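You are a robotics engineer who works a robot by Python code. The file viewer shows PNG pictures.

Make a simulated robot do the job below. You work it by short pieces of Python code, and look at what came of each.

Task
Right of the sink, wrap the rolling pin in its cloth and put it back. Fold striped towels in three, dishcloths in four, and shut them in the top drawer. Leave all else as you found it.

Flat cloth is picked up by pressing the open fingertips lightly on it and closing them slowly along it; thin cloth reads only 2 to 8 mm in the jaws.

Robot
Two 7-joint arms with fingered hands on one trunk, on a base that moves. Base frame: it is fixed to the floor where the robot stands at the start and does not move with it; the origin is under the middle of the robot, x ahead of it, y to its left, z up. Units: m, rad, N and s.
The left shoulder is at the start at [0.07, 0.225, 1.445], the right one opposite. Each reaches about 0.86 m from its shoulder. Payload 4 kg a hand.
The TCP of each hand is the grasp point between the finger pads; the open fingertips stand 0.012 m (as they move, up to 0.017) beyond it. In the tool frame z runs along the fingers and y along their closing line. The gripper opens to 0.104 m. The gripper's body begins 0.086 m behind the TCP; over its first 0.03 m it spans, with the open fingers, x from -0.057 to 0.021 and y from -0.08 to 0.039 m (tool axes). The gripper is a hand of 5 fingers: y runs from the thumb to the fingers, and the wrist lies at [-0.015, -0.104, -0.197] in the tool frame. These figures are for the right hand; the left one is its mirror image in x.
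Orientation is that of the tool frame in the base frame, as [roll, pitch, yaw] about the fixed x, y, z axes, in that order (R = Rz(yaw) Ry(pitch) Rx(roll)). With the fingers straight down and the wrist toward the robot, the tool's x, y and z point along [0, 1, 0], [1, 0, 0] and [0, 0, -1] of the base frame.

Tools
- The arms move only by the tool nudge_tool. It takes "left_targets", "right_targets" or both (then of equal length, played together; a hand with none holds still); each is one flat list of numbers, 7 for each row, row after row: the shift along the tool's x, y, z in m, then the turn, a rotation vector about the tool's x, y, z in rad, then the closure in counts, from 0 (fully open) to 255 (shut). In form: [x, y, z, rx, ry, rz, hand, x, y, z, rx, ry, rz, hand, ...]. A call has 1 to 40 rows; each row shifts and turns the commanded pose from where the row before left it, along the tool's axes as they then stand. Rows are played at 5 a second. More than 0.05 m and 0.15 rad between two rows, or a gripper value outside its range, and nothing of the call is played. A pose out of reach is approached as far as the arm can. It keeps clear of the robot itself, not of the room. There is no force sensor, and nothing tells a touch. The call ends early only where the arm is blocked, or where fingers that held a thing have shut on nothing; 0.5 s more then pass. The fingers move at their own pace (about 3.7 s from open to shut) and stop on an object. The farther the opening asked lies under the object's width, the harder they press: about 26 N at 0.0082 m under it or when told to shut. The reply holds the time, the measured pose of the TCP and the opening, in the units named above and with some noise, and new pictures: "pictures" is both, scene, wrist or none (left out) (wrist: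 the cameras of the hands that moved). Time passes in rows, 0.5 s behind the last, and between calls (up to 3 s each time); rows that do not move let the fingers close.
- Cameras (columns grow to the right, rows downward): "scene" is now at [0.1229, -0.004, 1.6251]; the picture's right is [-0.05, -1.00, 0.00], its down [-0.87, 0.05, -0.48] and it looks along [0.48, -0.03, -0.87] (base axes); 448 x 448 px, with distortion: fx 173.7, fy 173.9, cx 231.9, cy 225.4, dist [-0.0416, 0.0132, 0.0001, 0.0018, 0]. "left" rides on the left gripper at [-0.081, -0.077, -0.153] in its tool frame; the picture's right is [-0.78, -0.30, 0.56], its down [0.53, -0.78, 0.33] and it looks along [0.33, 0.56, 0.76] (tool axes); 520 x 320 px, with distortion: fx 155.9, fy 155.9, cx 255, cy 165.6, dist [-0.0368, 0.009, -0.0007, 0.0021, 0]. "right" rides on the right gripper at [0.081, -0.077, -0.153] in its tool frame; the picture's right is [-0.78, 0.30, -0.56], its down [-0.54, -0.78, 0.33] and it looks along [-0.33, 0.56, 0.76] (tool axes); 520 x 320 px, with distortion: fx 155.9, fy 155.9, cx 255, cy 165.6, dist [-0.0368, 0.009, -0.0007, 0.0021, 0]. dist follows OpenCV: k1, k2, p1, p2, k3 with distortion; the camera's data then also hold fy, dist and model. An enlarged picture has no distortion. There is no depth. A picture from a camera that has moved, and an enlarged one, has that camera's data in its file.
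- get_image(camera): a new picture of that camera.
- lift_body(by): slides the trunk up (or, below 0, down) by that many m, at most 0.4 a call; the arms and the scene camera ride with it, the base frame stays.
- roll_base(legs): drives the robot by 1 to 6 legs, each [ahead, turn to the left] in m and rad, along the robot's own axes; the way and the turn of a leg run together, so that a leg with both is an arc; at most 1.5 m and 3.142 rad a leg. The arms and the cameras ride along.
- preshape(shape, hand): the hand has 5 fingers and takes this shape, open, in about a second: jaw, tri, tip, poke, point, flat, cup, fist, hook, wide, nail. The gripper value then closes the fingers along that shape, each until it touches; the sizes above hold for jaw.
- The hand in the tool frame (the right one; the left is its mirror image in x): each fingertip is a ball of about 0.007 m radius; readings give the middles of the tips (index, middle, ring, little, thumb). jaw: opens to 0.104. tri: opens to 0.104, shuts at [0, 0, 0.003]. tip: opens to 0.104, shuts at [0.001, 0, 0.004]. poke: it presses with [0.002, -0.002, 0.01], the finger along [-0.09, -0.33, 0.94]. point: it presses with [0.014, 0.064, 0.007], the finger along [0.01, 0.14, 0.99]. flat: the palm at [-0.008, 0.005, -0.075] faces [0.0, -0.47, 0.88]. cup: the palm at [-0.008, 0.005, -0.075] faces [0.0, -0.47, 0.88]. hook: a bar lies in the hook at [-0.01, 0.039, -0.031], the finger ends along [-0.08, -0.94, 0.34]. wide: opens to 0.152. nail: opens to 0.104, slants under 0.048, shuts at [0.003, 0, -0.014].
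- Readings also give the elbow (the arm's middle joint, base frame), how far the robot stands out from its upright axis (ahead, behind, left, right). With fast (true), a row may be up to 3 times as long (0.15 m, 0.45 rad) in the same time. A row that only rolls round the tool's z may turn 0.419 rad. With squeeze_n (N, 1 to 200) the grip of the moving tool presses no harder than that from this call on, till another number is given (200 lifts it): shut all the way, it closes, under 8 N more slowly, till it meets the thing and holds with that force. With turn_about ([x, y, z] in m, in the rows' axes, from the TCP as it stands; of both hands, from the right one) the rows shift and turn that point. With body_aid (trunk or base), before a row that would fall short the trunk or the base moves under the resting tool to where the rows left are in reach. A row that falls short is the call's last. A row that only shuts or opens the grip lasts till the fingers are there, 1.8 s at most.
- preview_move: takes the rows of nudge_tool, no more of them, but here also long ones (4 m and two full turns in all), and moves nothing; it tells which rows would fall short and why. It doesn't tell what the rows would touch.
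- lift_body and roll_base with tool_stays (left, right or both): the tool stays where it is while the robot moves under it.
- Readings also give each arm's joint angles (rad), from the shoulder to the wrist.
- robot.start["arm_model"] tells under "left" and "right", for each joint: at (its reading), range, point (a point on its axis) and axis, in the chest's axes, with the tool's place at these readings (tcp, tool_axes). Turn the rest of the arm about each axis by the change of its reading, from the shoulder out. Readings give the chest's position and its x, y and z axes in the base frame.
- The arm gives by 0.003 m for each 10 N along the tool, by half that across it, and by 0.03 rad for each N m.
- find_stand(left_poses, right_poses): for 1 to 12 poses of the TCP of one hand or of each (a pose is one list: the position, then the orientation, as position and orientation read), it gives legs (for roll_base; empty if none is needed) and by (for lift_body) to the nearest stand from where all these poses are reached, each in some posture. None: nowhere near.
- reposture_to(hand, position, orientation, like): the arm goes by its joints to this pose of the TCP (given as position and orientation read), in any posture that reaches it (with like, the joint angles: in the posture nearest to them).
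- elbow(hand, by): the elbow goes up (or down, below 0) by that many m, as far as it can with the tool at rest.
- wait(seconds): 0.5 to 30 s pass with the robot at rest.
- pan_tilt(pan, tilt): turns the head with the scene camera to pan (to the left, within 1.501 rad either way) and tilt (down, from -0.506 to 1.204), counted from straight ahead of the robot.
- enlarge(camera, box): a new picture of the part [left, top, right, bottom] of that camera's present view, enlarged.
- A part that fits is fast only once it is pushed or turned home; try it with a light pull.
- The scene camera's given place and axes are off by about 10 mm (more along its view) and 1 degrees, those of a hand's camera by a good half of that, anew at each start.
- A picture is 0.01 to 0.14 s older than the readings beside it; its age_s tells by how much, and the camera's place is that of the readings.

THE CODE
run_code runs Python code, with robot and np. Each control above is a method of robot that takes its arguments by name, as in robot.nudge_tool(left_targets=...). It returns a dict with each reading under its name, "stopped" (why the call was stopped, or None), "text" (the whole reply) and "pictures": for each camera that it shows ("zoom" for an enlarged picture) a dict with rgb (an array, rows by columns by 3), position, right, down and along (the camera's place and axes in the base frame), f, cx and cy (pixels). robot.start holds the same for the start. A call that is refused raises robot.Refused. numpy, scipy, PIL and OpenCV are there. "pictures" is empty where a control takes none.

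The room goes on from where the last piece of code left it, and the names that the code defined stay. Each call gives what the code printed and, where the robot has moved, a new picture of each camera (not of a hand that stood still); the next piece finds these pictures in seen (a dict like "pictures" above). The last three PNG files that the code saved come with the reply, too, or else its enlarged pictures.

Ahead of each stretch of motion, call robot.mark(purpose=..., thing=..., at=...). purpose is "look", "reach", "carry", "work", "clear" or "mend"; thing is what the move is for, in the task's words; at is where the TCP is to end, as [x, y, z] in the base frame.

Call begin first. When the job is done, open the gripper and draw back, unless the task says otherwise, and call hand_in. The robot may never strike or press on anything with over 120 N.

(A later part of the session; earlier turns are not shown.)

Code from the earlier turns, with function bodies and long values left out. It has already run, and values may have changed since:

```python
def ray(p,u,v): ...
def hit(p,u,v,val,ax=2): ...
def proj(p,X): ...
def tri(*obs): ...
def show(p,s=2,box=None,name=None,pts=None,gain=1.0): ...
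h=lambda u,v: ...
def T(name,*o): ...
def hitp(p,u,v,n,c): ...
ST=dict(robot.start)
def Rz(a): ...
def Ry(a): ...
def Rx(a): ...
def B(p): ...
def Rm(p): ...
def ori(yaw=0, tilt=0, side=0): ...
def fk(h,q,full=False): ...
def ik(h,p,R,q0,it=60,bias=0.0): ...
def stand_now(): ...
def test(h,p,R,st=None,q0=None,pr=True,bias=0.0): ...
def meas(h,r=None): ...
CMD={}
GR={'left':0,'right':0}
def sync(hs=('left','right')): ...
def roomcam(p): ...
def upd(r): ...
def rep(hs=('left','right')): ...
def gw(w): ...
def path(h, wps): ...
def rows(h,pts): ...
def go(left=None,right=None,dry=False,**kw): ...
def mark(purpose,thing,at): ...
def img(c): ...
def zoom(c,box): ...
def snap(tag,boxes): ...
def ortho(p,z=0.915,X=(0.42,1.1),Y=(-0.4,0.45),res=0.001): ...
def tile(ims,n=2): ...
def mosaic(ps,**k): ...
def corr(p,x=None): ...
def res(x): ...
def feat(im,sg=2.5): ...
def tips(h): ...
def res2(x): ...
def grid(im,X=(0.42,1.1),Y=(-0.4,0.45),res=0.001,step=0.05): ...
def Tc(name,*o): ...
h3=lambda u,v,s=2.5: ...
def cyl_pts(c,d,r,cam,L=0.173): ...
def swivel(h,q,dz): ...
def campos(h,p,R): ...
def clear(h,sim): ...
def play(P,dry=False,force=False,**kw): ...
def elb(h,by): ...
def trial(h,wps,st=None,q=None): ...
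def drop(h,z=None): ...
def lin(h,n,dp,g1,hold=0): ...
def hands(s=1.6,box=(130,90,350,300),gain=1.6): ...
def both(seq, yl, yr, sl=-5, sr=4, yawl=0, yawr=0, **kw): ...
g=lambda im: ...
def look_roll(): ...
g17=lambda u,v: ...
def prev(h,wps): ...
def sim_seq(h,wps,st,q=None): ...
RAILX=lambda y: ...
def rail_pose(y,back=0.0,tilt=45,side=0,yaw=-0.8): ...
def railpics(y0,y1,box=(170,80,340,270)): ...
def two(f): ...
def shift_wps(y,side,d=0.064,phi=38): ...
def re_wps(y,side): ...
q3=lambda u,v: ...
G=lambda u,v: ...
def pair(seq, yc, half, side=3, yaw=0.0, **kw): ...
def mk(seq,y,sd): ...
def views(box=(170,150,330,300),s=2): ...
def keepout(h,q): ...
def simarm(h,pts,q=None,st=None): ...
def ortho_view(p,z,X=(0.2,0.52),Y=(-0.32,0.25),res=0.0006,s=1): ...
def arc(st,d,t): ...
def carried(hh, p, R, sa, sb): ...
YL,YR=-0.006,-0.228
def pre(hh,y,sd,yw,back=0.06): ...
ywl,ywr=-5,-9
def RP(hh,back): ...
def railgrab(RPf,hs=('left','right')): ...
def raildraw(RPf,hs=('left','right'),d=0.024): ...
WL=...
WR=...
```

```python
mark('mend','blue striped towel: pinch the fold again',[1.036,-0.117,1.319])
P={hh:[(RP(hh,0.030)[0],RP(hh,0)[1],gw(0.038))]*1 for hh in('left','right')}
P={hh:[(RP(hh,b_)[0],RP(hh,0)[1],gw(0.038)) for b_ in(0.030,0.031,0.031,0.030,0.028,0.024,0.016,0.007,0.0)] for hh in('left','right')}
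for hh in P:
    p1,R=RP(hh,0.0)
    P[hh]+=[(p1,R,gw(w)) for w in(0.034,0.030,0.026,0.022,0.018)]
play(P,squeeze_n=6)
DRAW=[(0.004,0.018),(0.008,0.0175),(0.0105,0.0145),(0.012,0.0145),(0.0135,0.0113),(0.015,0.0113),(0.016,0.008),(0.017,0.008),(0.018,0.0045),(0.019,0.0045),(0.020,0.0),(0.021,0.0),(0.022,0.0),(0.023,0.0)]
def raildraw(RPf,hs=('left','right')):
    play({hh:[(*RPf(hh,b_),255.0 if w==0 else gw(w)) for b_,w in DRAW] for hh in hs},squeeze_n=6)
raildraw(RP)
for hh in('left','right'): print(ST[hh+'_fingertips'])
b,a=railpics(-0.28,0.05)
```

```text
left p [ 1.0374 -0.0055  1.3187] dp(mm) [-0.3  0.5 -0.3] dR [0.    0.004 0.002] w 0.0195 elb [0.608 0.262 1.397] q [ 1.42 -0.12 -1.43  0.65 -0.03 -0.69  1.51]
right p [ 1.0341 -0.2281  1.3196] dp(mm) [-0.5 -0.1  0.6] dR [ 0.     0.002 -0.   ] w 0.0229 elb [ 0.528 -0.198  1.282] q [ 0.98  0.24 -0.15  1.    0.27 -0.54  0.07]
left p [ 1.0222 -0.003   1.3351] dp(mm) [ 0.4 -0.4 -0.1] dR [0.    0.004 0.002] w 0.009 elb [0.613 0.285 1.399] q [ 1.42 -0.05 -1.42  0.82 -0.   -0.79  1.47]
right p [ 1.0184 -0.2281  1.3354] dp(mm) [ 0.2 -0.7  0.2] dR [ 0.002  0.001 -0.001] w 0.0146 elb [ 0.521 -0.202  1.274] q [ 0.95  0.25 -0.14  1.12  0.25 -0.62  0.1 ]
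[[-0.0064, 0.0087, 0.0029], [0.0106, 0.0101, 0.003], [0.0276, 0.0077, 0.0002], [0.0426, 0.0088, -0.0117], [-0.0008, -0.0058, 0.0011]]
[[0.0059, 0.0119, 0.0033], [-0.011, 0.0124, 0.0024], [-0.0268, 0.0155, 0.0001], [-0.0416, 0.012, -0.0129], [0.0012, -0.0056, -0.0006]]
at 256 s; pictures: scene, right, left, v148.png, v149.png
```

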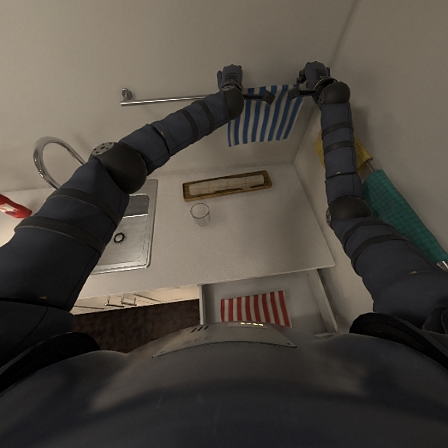

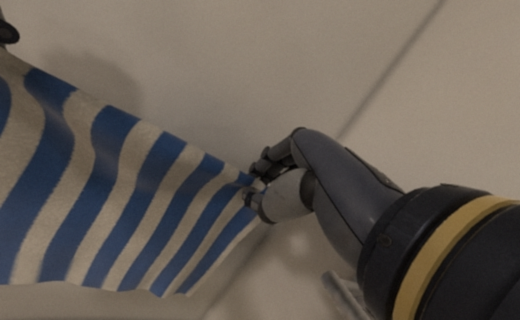

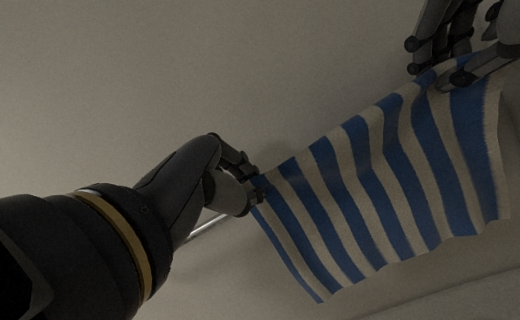

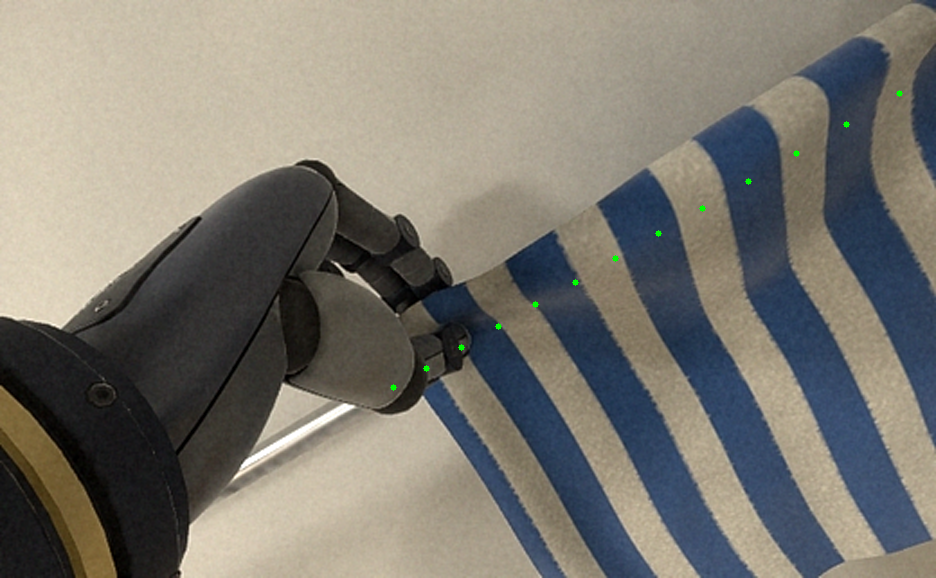

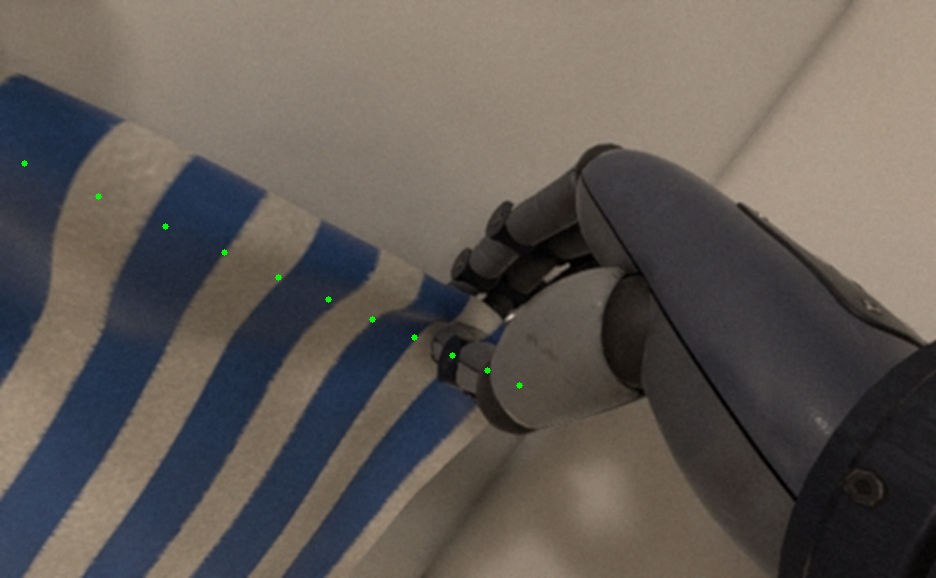

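```python
def pr2(seq,half,side=5):
    L=[];R=[]
    for n,X,y,Z,t,ywl_,ywr_,g_ in seq:
        L.append((n,[X+0.012*half,y+half,Z],ori(ywl_,t,-side),g_));R.append((n,[X-0.012*half,y-half,Z],ori(ywr_,t,side),g_))
    return dict(left=L,right=R)
seqA=[(5,0.985,-0.110,1.368,45,-5,-10,None),(6,0.89,-0.085,1.38,44,-6,-13,None),(6,0.78,-0.06,1.33,38,-6,-14,None),(6,0.67,-0.055,1.25,24,-4,-10,None),(7,0.555,-0.055,1.185,8,-1,-4,None)]
W=pr2(seqA,0.1125)
go(dry=True,**W)
for hh in('right',):
    sim=simarm(hh,path(hh,W[hh]))
    for s in sim[::3]: print(s[3].round(3),s[2][3].round(3),np.round(clear(hh,[s]),3))
```

```text
left wall 0.345 rail 0.276 ikerr 0.001 end elbow [0.6101 0.3422 1.3546] q [ 1.3   0.12 -1.71  2.3   0.54 -2.01  2.09] min|q6| 0.80
right wall 0.080 rail 0.023 ikerr 0.051 end elbow [ 0.2067 -0.2178  1.1384] q [-0.19  0.35  0.29  2.51  0.51 -1.65  0.22] min|q6| 0.63
cam gap 0.0747931361750981
left rows 30 step 0.025 turn 0.054
right rows 30 step 0.025 turn 0.057
right hand would fall short: row 25, 26, 27, 28, 29 (row 25: joint 4 at its end (1 is at the shoulder); short by 0.013 m and 0.017 rad; the last pose is in reach with the trunk moved by -0.25 m; with body_aid the robot looks for a place from which the rows are in reach)
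[ 1.016 -0.227  1.338] [ 0.52  -0.202  1.273] [0.08  0.026 0.   ]
[ 0.993 -0.224  1.363] [ 0.514 -0.205  1.265] [0.084 0.023 0.   ]
[ 0.958 -0.216  1.374] [ 0.5   -0.204  1.246] [0.093 0.024 0.   ]
[ 0.906 -0.202  1.38 ] [ 0.479 -0.201  1.221] [0.103 0.027 0.   ]
[ 0.853 -0.188  1.372] [ 0.455 -0.198  1.198] [0.106 0.03  0.   ]
[ 0.797 -0.175  1.341] [ 0.417 -0.195  1.171] [0.109 0.033 0.   ]
[ 0.742 -0.17   1.305] [ 0.374 -0.198  1.151] [0.106 0.034 0.   ]
[ 0.686 -0.168  1.262] [ 0.326 -0.206  1.138] [0.098 0.031 0.   ]
[ 0.628 -0.168  1.226] [ 0.276 -0.214  1.134] [0.09  0.035 0.009]
[ 0.569 -0.168  1.193] [ 0.222 -0.218  1.136] [0.086 0.032 0.044]
at 257 s; pictures: scene
```

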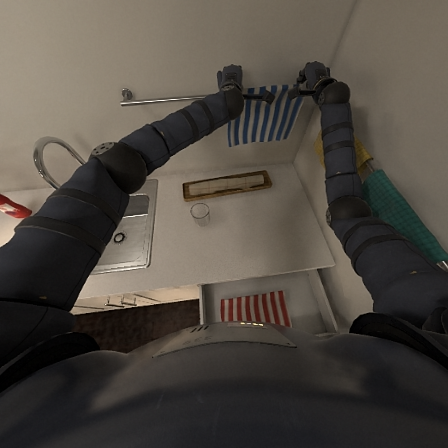

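```python
seqA=[(6,0.985,-0.110,1.368,45,-5,-10,None),(6,0.89,-0.088,1.38,44,-6,-13,None),(6,0.80,-0.065,1.35,38,-6,-14,None),(8,0.80,-0.06,1.21,24,-3,-7,None)]
W=pr2(seqA,0.1125)
go(dry=True,**W)
mark('carry','blue striped towel: off the rail, over the counter',[0.80,-0.06,1.21])
go(**W)
zs,b,a=views((190,130,350,290),1.2)
```

```text
left wall 0.345 rail 0.276 ikerr 0.000 end elbow [0.6022 0.4033 1.3454] q [ 1.25  0.31 -1.52  1.79  0.21 -1.45  1.57] min|q6| 0.80
right wall 0.080 rail 0.023 ikerr 0.000 end elbow [ 0.3776 -0.2051  1.1545] q [ 0.36  0.29 -0.04  1.97  0.23 -1.24  0.22] min|q6| 0.63
cam gap 0.07482922150709306
left rows 26 step 0.024 turn 0.042
right rows 26 step 0.024 turn 0.047
every row is in reach
left p [0.8018 0.0522 1.21  ] dp(mm) [ 0.5 -0.3  0. ] dR [ 0.001 -0.005  0.001] w 0.009 elb [0.602 0.403 1.342] q [ 1.24  0.31 -1.51  1.79  0.19 -1.45  1.56]
right p [ 0.7986 -0.1731  1.21  ] dp(mm) [-0.  -0.6  0. ] dR [ 0.    -0.003 -0.001] w 0.0146 elb [ 0.377 -0.206  1.154] q [ 0.36  0.29 -0.04  1.98  0.23 -1.23  0.22]
at 263 s; pictures: scene, right, left, v150.png, v151.png
```

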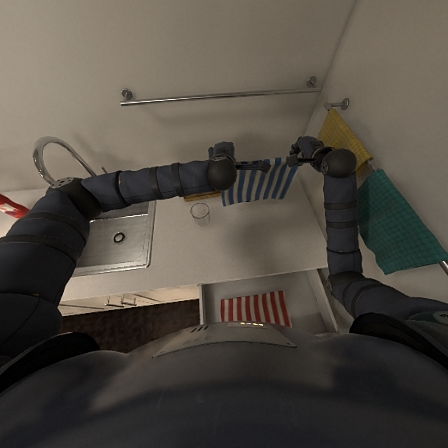

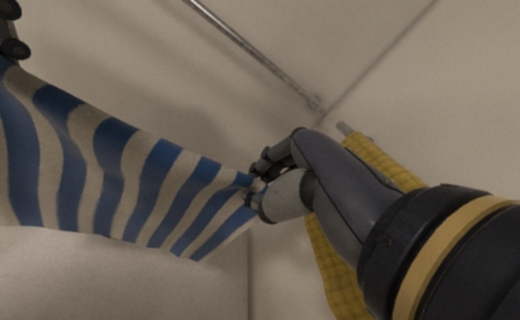

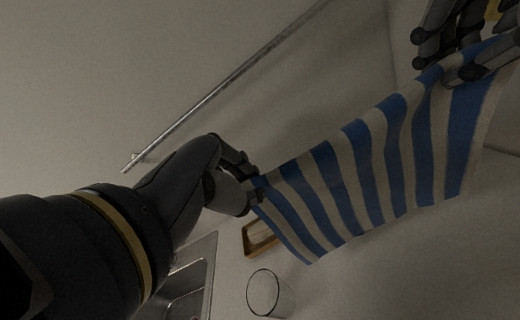

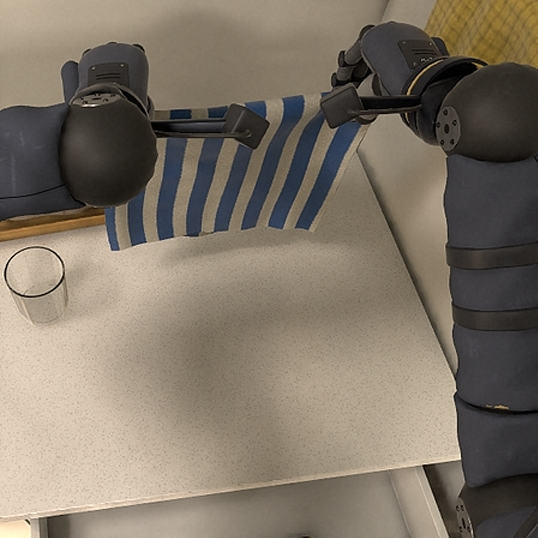

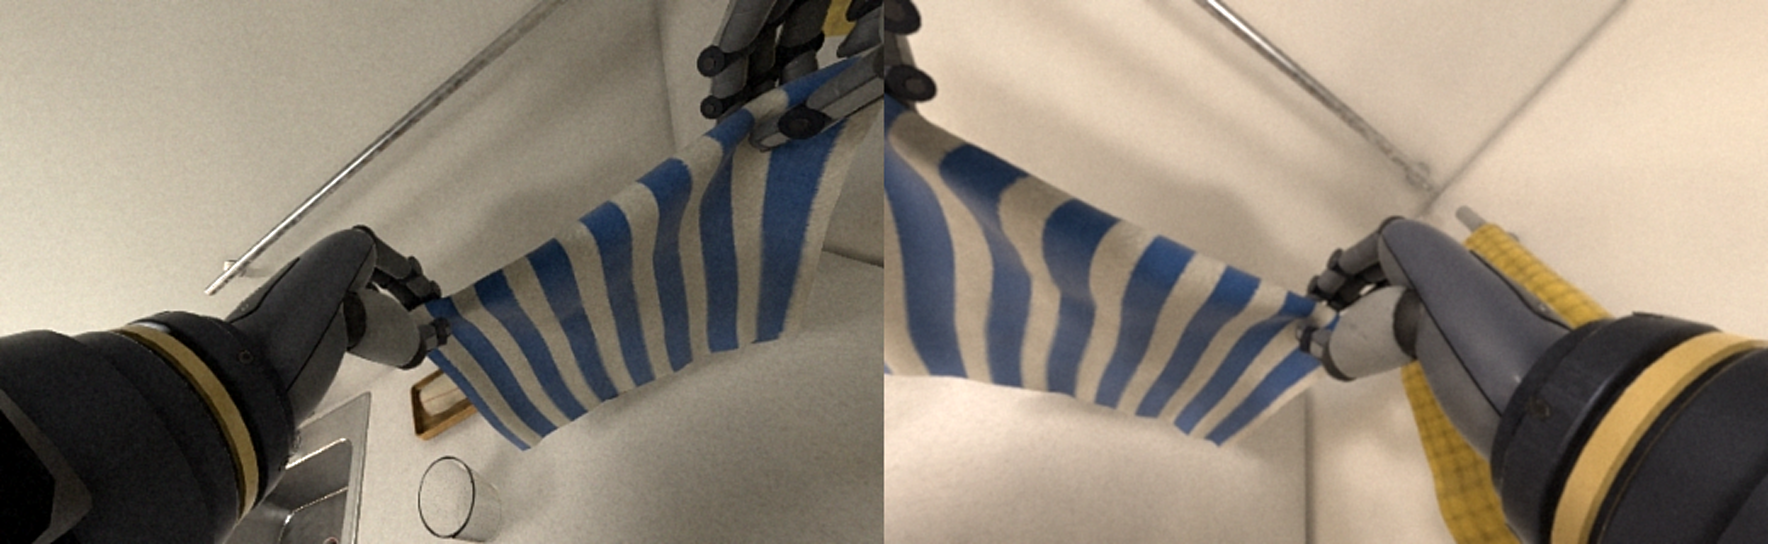

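```python
Tc('FL',(zs,113/1.2,250/1.2),(b,*G(527,450)))
Tc('FR',(zs,314/1.2,231/1.2),(a,*G(1217,446)),(b,*G(783,337)))
zb=zoom('scene',(210,160,310,220));show(zb,2,gain=1.6)
```

```text
FL [0.7869 0.0781 1.0071] [0.0053, 0.0053]
FR [ 0.7854 -0.1871  1.0052] [0.0053, 0.0029, 0.0041]
at 264 s; pictures: v152.png
```

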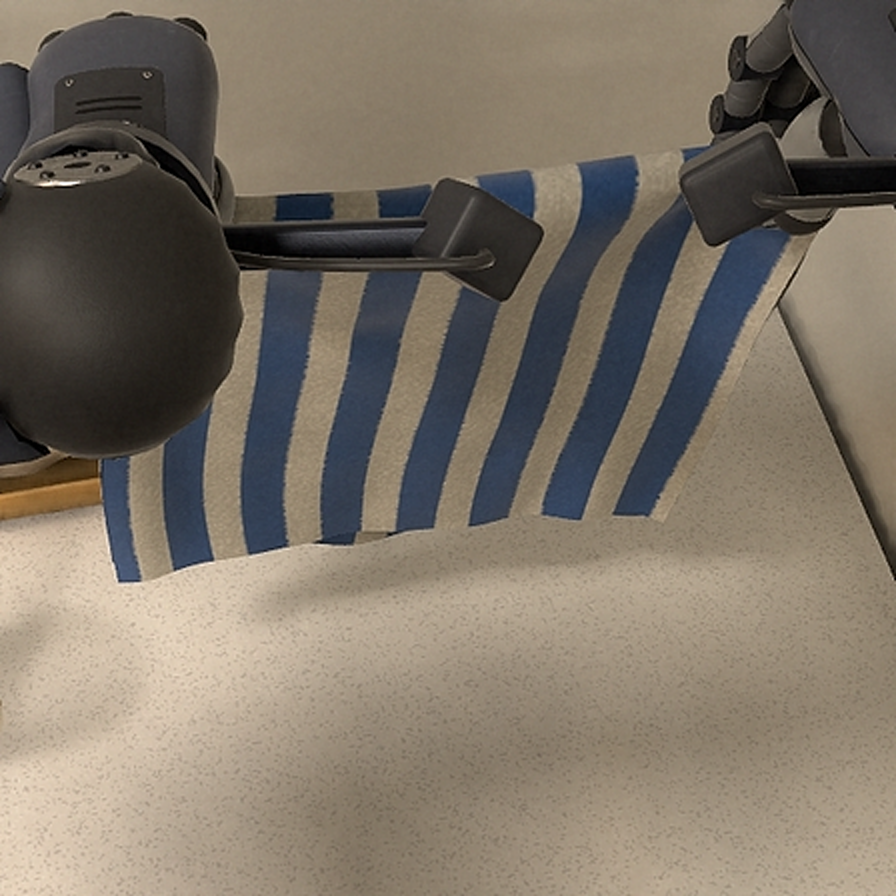

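```python
seqB=[(3,0.795,-0.06,1.165,22,-2,-6,None),(3,0.765,-0.06,1.122,20,-1,-5,None),(4,0.70,-0.06,1.055,18,-1,-4,None),(4,0.63,-0.06,0.988,16,-1,-3,None),(5,0.565,-0.06,0.938,16,-1,-2,None)]
W=pr2(seqB,0.114)
go(dry=True,**W)
mark('carry','blue striped towel: lay it on the counter to take its hem',[0.565,-0.06,0.938])
go(**W)
zs,b,a=views((190,160,350,320),1.2)
```

```text
left wall 0.396 rail 0.320 ikerr 0.000 end elbow [0.4352 0.3941 1.1496] q [ 0.45  0.24 -1.64  1.72 -0.5  -1.5   1.76] min|q6| 1.42
right wall 0.097 rail 0.027 ikerr 0.000 end elbow [ 0.106  -0.2042  1.1673] q [-0.54  0.35  0.02  1.95  0.35 -0.47  0.06] min|q6| 0.47
cam gap 0.08280149314799853
left rows 19 step 0.026 turn 0.016
right rows 19 step 0.026 turn 0.016
every row is in reach
left p [0.5662 0.0539 0.9377] dp(mm) [-0.2 -0.1 -0.3] dR [ 0.002 -0.003  0.002] w 0.009 elb [0.495 0.375 1.185] q [ 0.68  0.19 -1.91  1.72 -0.31 -1.6   1.99]
right p [ 0.5632 -0.1743  0.9372] dp(mm) [-0.4 -0.3 -0.8] dR [ 0.001 -0.001 -0.001] w 0.0146 elb [ 0.106 -0.206  1.168] q [-0.54  0.36  0.02  1.95  0.35 -0.47  0.07]
at 268 s; pictures: scene, right, left, v153.png, v154.png
```

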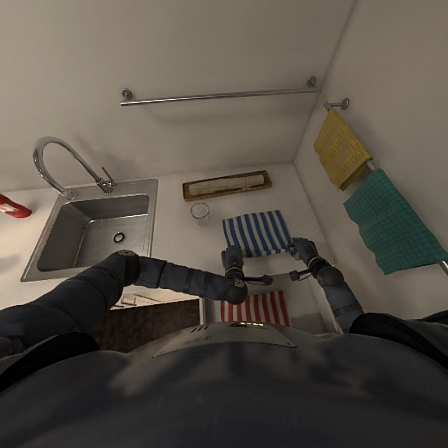

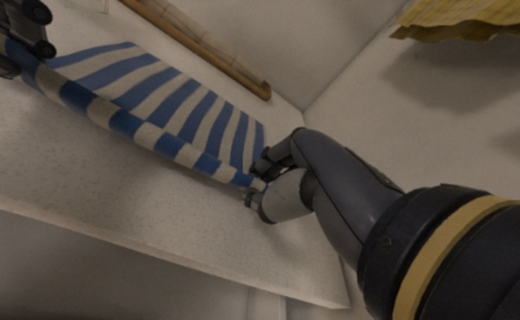

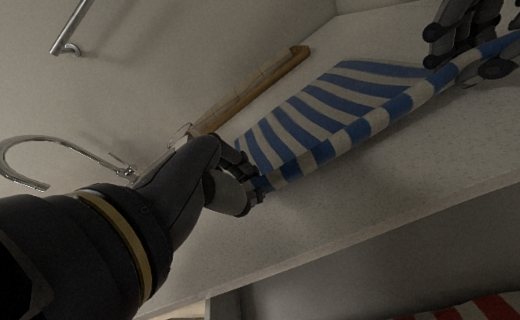

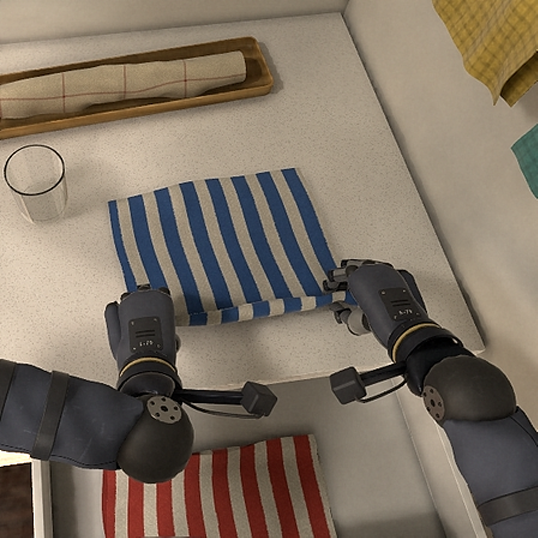

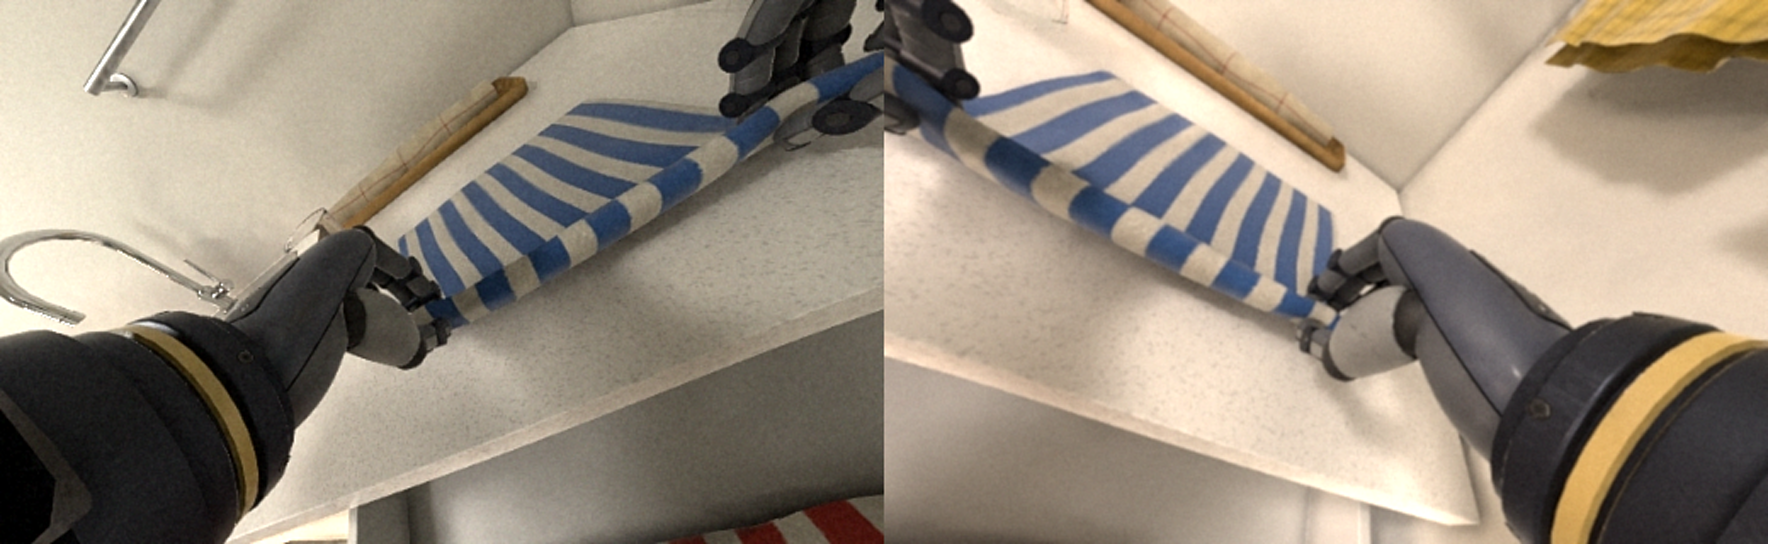

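```python
zs=zoom('scene',(205,185,315,295))
show(ortho_view(zs,0.914,X=(0.52,0.88),Y=(-0.28,0.2),res=0.0005),1,gain=1.5)
b=zoom('left',(220,40,440,180));a=zoom('right',(80,30,300,170));show(b,1.8,gain=1.8);show(a,1.8,gain=1.4)
```

```text
at 268 s; pictures: v155.png, v156.png, v157.png
```

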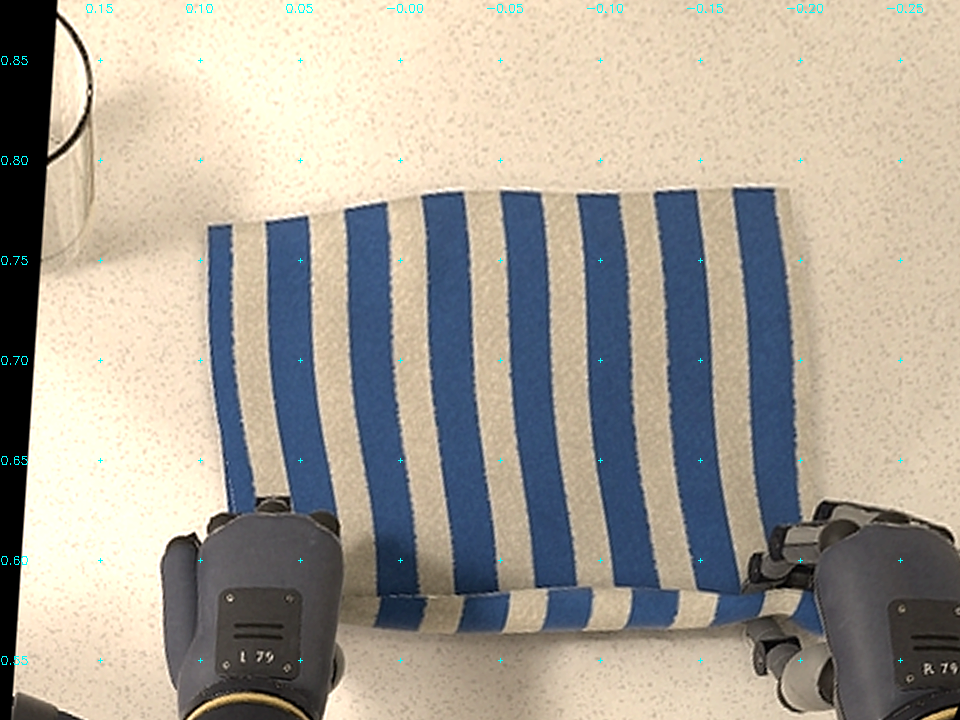

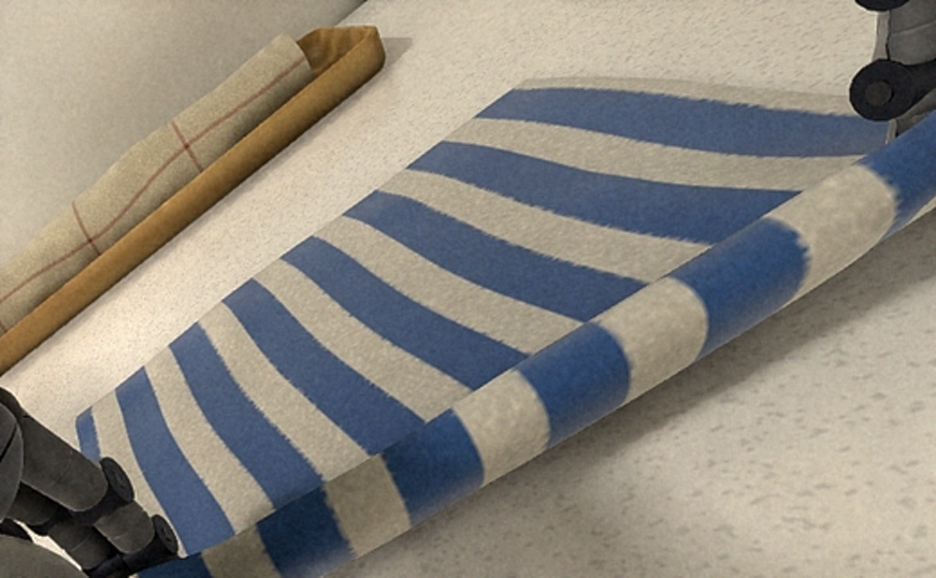

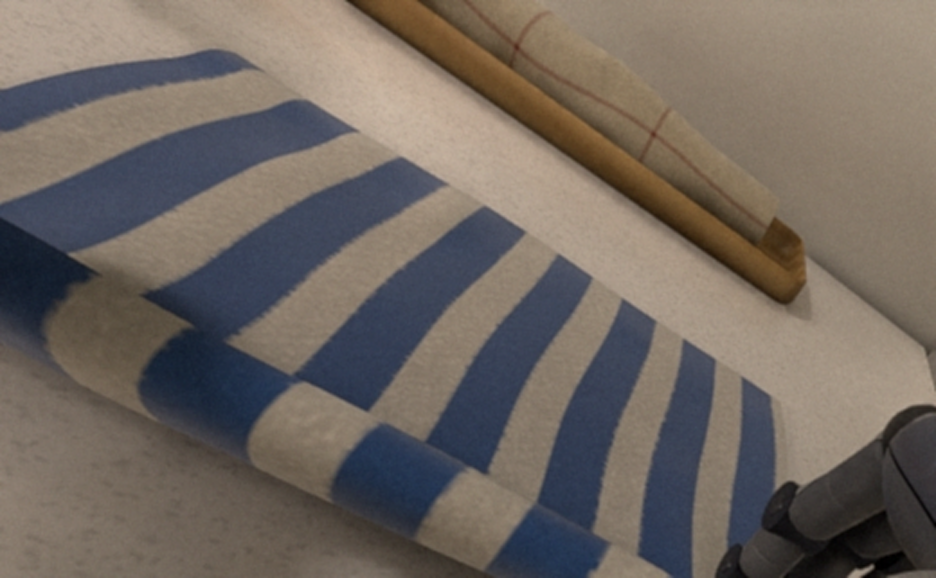

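```python
zg=zoom('scene',(180,190,260,270))
show(ortho_view(zg,1.012,X=(0.68,0.88),Y=(0.05,0.28),res=0.0003),1,gain=1.5)
show(ortho_view(zg,0.911,X=(0.68,0.88),Y=(0.05,0.28),res=0.0003),1,gain=1.5)
```

```text
at 268 s; pictures: v158.png, v159.png
```

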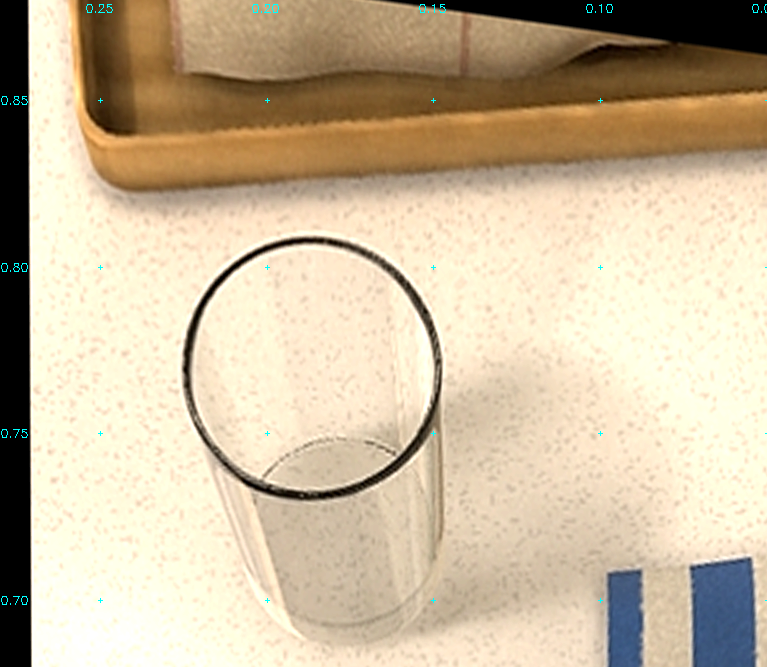

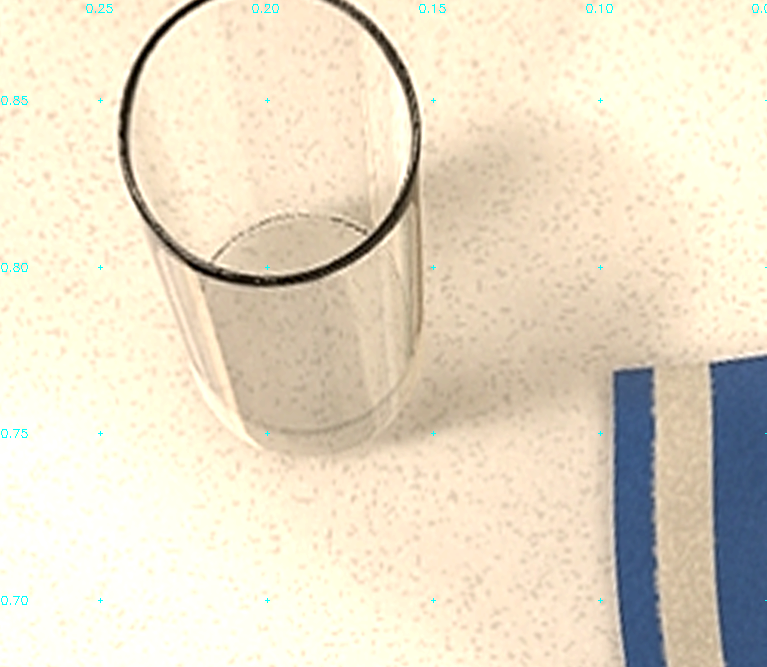

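```python
seqB=[(5,0.525,-0.092,0.934,14,-1,-3,None)]
W=pr2(seqB,0.114)
go(dry=True,**W)
mark('carry','blue striped towel: lay it on the counter to take its hem',[0.525,-0.092,0.934])
go(**W)
mark('clear','blue striped towel',[0.56,-0.09,0.99])
W=pr2([(3,0.525,-0.092,0.934,14,-1,-3,gw(0.034)),(1,0.524,-0.092,0.938,14,-1,-3,None),(3,0.522,-0.092,0.972,12,-1,-3,None),(4,0.585,-0.088,1.0,7,0,-2,gw(0.038))],0.114)
go(**W)
zs=zoom('scene',(205,185,325,305))
show(ortho_view(zs,0.914,X=(0.48,0.84),Y=(-0.30,0.18),res=0.0005),1,gain=1.5)
```

```text
left wall 0.364 rail 0.309 ikerr 0.000 end elbow [0.4063 0.364  1.1341] q [ 0.35  0.14 -1.62  1.67 -0.55 -1.54  1.73] min|q6| 1.50
right wall 0.073 rail 0.037 ikerr 0.000 end elbow [ 0.0789 -0.2308  1.1959] q [-0.66  0.44  0.07  1.97  0.42 -0.42  0.09] min|q6| 0.42
cam gap 0.08946130909793136
left rows 5 step 0.015 turn 0.010
right rows 5 step 0.015 turn 0.012
every row is in reach
left p [0.5267 0.0218 0.9342] dp(mm) [ 0.3 -0.2  0.2] dR [ 0.003 -0.005  0.002] w 0.009 elb [0.479 0.34  1.171] q [ 0.62  0.08 -1.92  1.67 -0.3  -1.66  1.99]
right p [ 0.5238 -0.2064  0.9336] dp(mm) [ 0.1 -0.4 -0.4] dR [ 0.    -0.     0.003] w 0.0146 elb [ 0.079 -0.233  1.197] q [-0.66  0.45  0.07  1.97  0.43 -0.41  0.09]
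right wall 0.047 rail 0.002 ikerr 0.000 end elbow [ 0.1459 -0.2569  1.1737] q [-0.42  0.51  0.07  2.1   0.45 -0.88  0.19] min|q6| 0.41
Traceback (most recent call last):
  File "code129", line 9, in <module>
    go(**W)
    ~~^^^^^
  File "code21", line 27, in play
    if bad and not(dry or force): raise RuntimeError('clearance')
                                  ^^^^^^^^^^^^^^^^^^^^^^^^^^^^^^^
RuntimeError: clearance
at 270 s; pictures: scene, right, left
```

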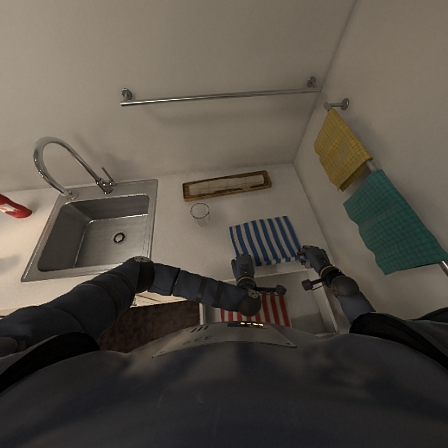

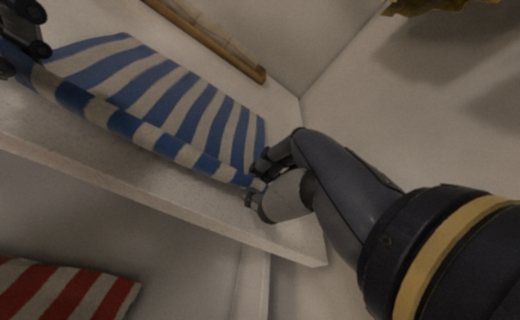

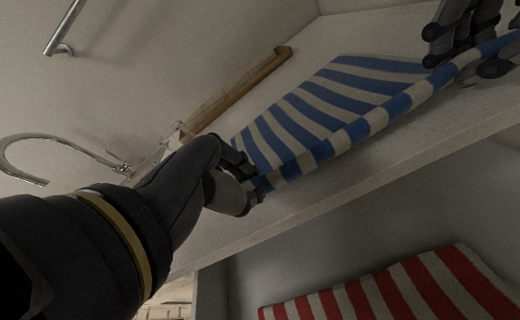

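```python
zs=zoom('scene',(205,185,325,305))
show(ortho_view(zs,0.914,X=(0.48,0.84),Y=(-0.30,0.18),res=0.0005),1,gain=1.5)
W=pr2([(3,0.525,-0.092,0.934,14,-1,-3,gw(0.034)),(1,0.524,-0.092,0.938,14,-1,-4,None),(3,0.524,-0.09,0.964,14,-1,-6,None),(4,0.60,-0.085,0.975,9,0,-5,gw(0.038)),(5,0.69,-0.08,0.965,2,2,-2,None)],0.114,side=3)
go(dry=True,**W)
sim=simarm('right',path('right',W['right']))
for s in sim[::2]: print(s[3].round(3),s[2][3].round(3),s[2][5].round(3),np.round(clear('right',[s]),3))
```

```text
left wall 0.361 rail 0.298 ikerr 0.000 end elbow [0.5234 0.3567 1.2086] q [ 0.77  0.15 -1.5   1.48  0.1  -1.37  1.6 ] min|q6| 1.37
right wall 0.076 rail 0.031 ikerr 0.000 end elbow [ 0.2668 -0.2219  1.1363] q [ 0.    0.37 -0.07  1.73  0.36 -1.02  0.1 ] min|q6| 0.42
cam gap 0.07314607688652257
left rows 16 step 0.025 turn 0.033
right rows 16 step 0.025 turn 0.035
every row is in reach
[ 0.524 -0.206  0.934] [ 0.079 -0.228  1.195] [ 0.374 -0.229  1.098] [0.076 0.038 0.   ]
[ 0.524 -0.206  0.934] [ 0.077 -0.218  1.192] [ 0.374 -0.223  1.099] [0.086 0.043 0.   ]
[ 0.523 -0.206  0.946] [ 0.072 -0.206  1.19 ] [ 0.372 -0.218  1.111] [0.096 0.043 0.   ]
[ 0.523 -0.204  0.964] [ 0.068 -0.198  1.19 ] [ 0.372 -0.214  1.129] [0.099 0.041 0.   ]
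[ 0.551 -0.202  0.972] [ 0.097 -0.203  1.172] [ 0.406 -0.213  1.141] [0.101 0.038 0.   ]
[ 0.599 -0.199  0.975] [ 0.153 -0.212  1.15 ] [ 0.463 -0.212  1.152] [0.092 0.035 0.   ]
[ 0.644 -0.196  0.971] [ 0.209 -0.219  1.139] [ 0.519 -0.214  1.157] [0.085 0.033 0.   ]
[ 0.682 -0.194  0.966] [ 0.259 -0.222  1.136] [ 0.568 -0.215  1.157] [0.082 0.031 0.   ]
at 270 s; pictures: scene, v160.png
```

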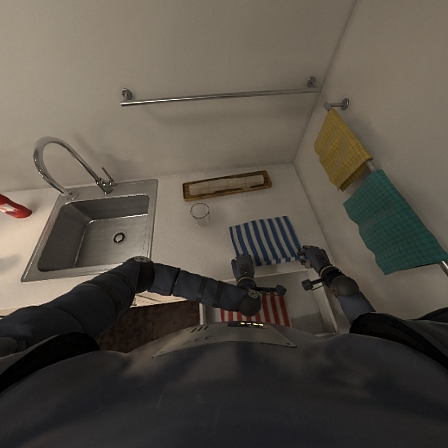

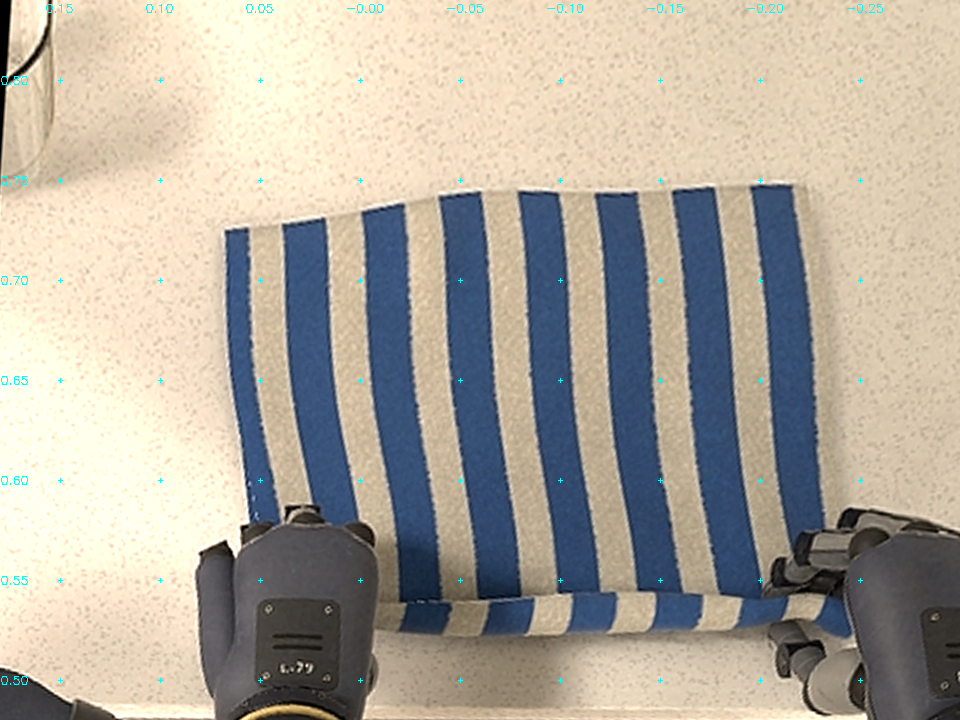

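```python
W=pr2([(3,0.525,-0.092,0.934,14,-1,-3,gw(0.034)),(1,0.524,-0.092,0.938,14,-1,-4,None),(3,0.524,-0.09,0.964,14,-1,-6,None),(4,0.60,-0.085,0.975,9,0,-5,gw(0.038))],0.114,side=3)
RL=ori(5,-1,0);RR=ori(1,-1,0)
W['left'].append((6,[0.696,0.054,0.945],RL,None));W['right'].append((6,[0.717,-0.209,0.945],RR,None))
mark('reach','blue striped towel: hem corners',[0.706,-0.078,0.945])
go(**W)
print(tips('left'));print(tips('right'))
b,a=hands()
zs=zoom('scene',(205,185,325,305))
show(ortho_view(zs,0.914,X=(0.48,0.84),Y=(-0.30,0.18),res=0.0005),1,gain=1.5)
```

```text
left p [0.6963 0.0534 0.9446] dp(mm) [ 0.3 -0.6 -0.4] dR [-0.002 -0.002 -0.   ] w 0.0363 elb [0.538 0.355 1.224] q [ 0.84  0.15 -1.6   1.41  0.22 -1.36  1.66]
right p [ 0.7168 -0.2095  0.9447] dp(mm) [-0.2 -0.5 -0.3] dR [-0.003 -0.002 -0.   ] w 0.0378 elb [ 0.305 -0.229  1.142] q [ 0.13  0.39 -0.13  1.56  0.38 -1.    0.02]
[[0.7225 0.0494 0.94  ]
 [0.7213 0.0664 0.9404]
 [0.7195 0.0834 0.9432]
 [0.7205 0.0983 0.9559]
 [0.67   0.0525 0.9418]]
[[ 0.7423 -0.2029  0.9406]
 [ 0.7428 -0.22    0.9402]
 [ 0.7436 -0.2374  0.9426]
 [ 0.7452 -0.2517  0.9564]
 [ 0.6902 -0.2094  0.9423]]
at 274 s; pictures: scene, right, left, v161.png, v162.png
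```

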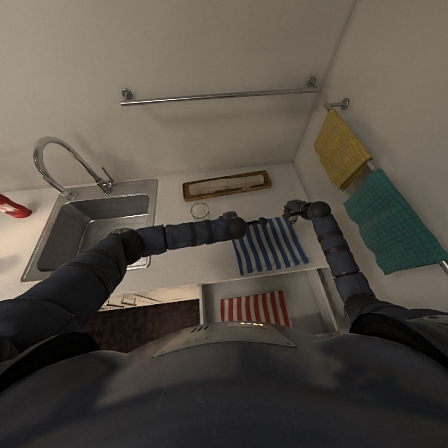

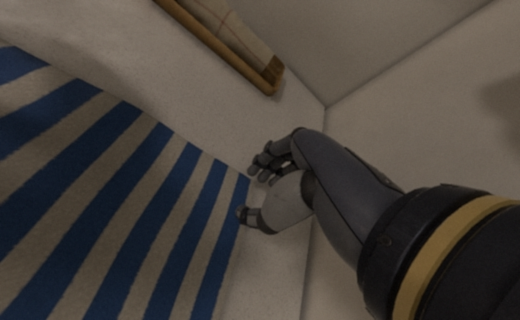

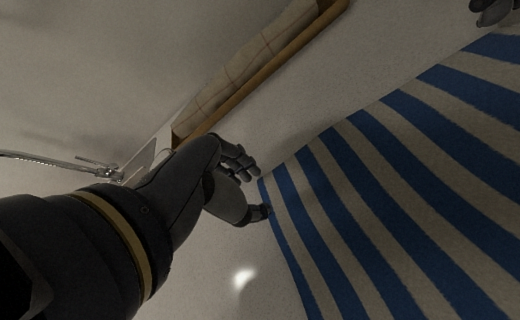

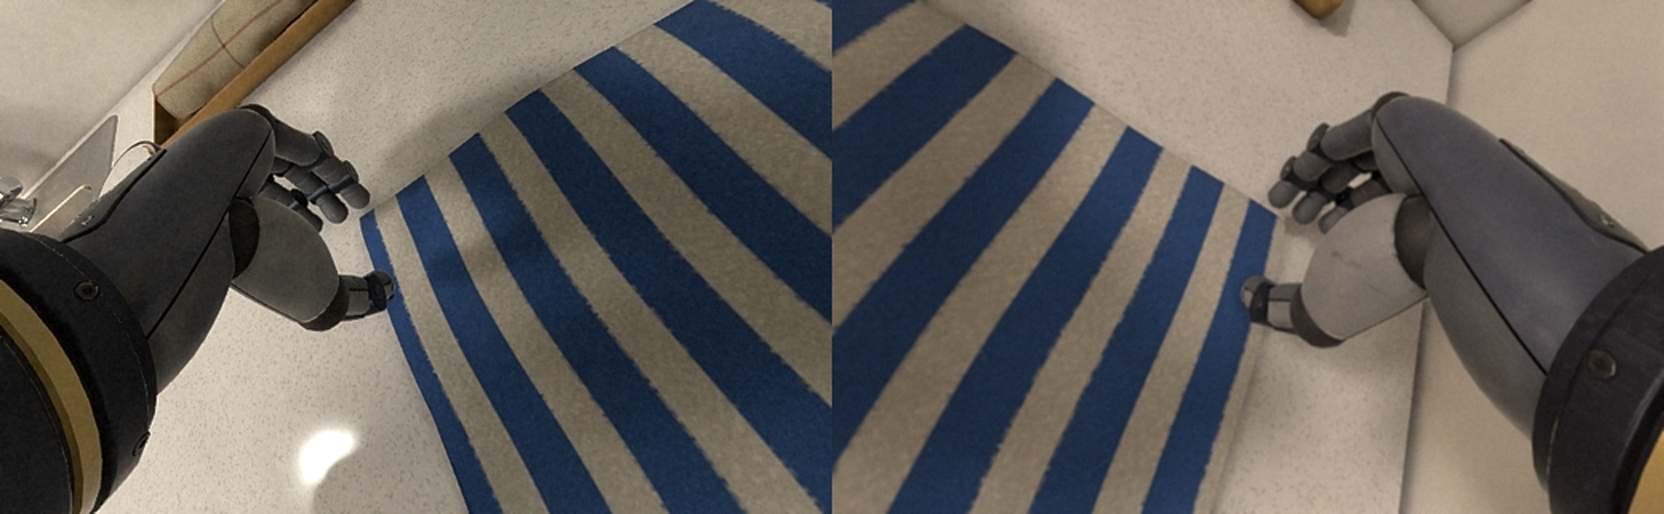

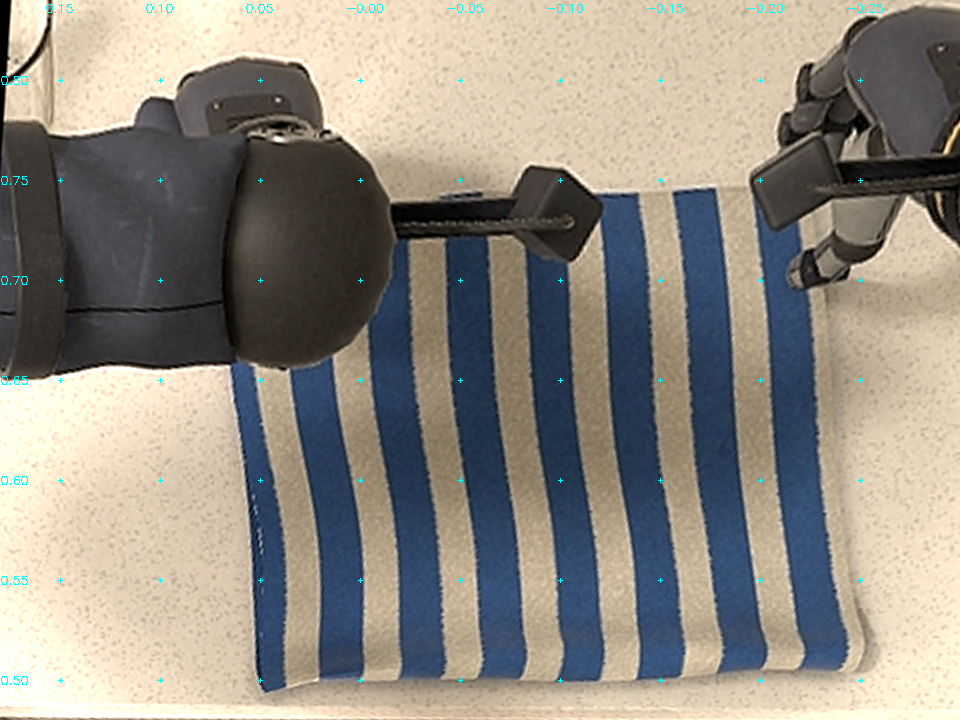

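```python
bl=zoom('left',(235,120,335,240));ar=zoom('right',(185,120,285,240))
show(np.hstack([bl['rgb'],ar['rgb']]),1.5,gain=2.0)
print(bl['rgb'].shape)
X_=(0.64,0.78);Y_=(-0.26,0.10)
ims=[ortho(corr(p),z=0.914,X=X_,Y=Y_,res=0.0003) for p in(zs,zoom('left',(200,0,520,320)),zoom('right',(0,0,320,320)))]
ims=[grid(np.clip(i*g_,0,255).astype(np.uint8),X=X_,Y=Y_,res=0.0003) for i,g_ in zip(ims,(1.4,2.0,1.7))]
show(np.vstack(ims),1)
```

```text
(321, 520, 3)
at 274 s; pictures: v163.png, v164.png
```

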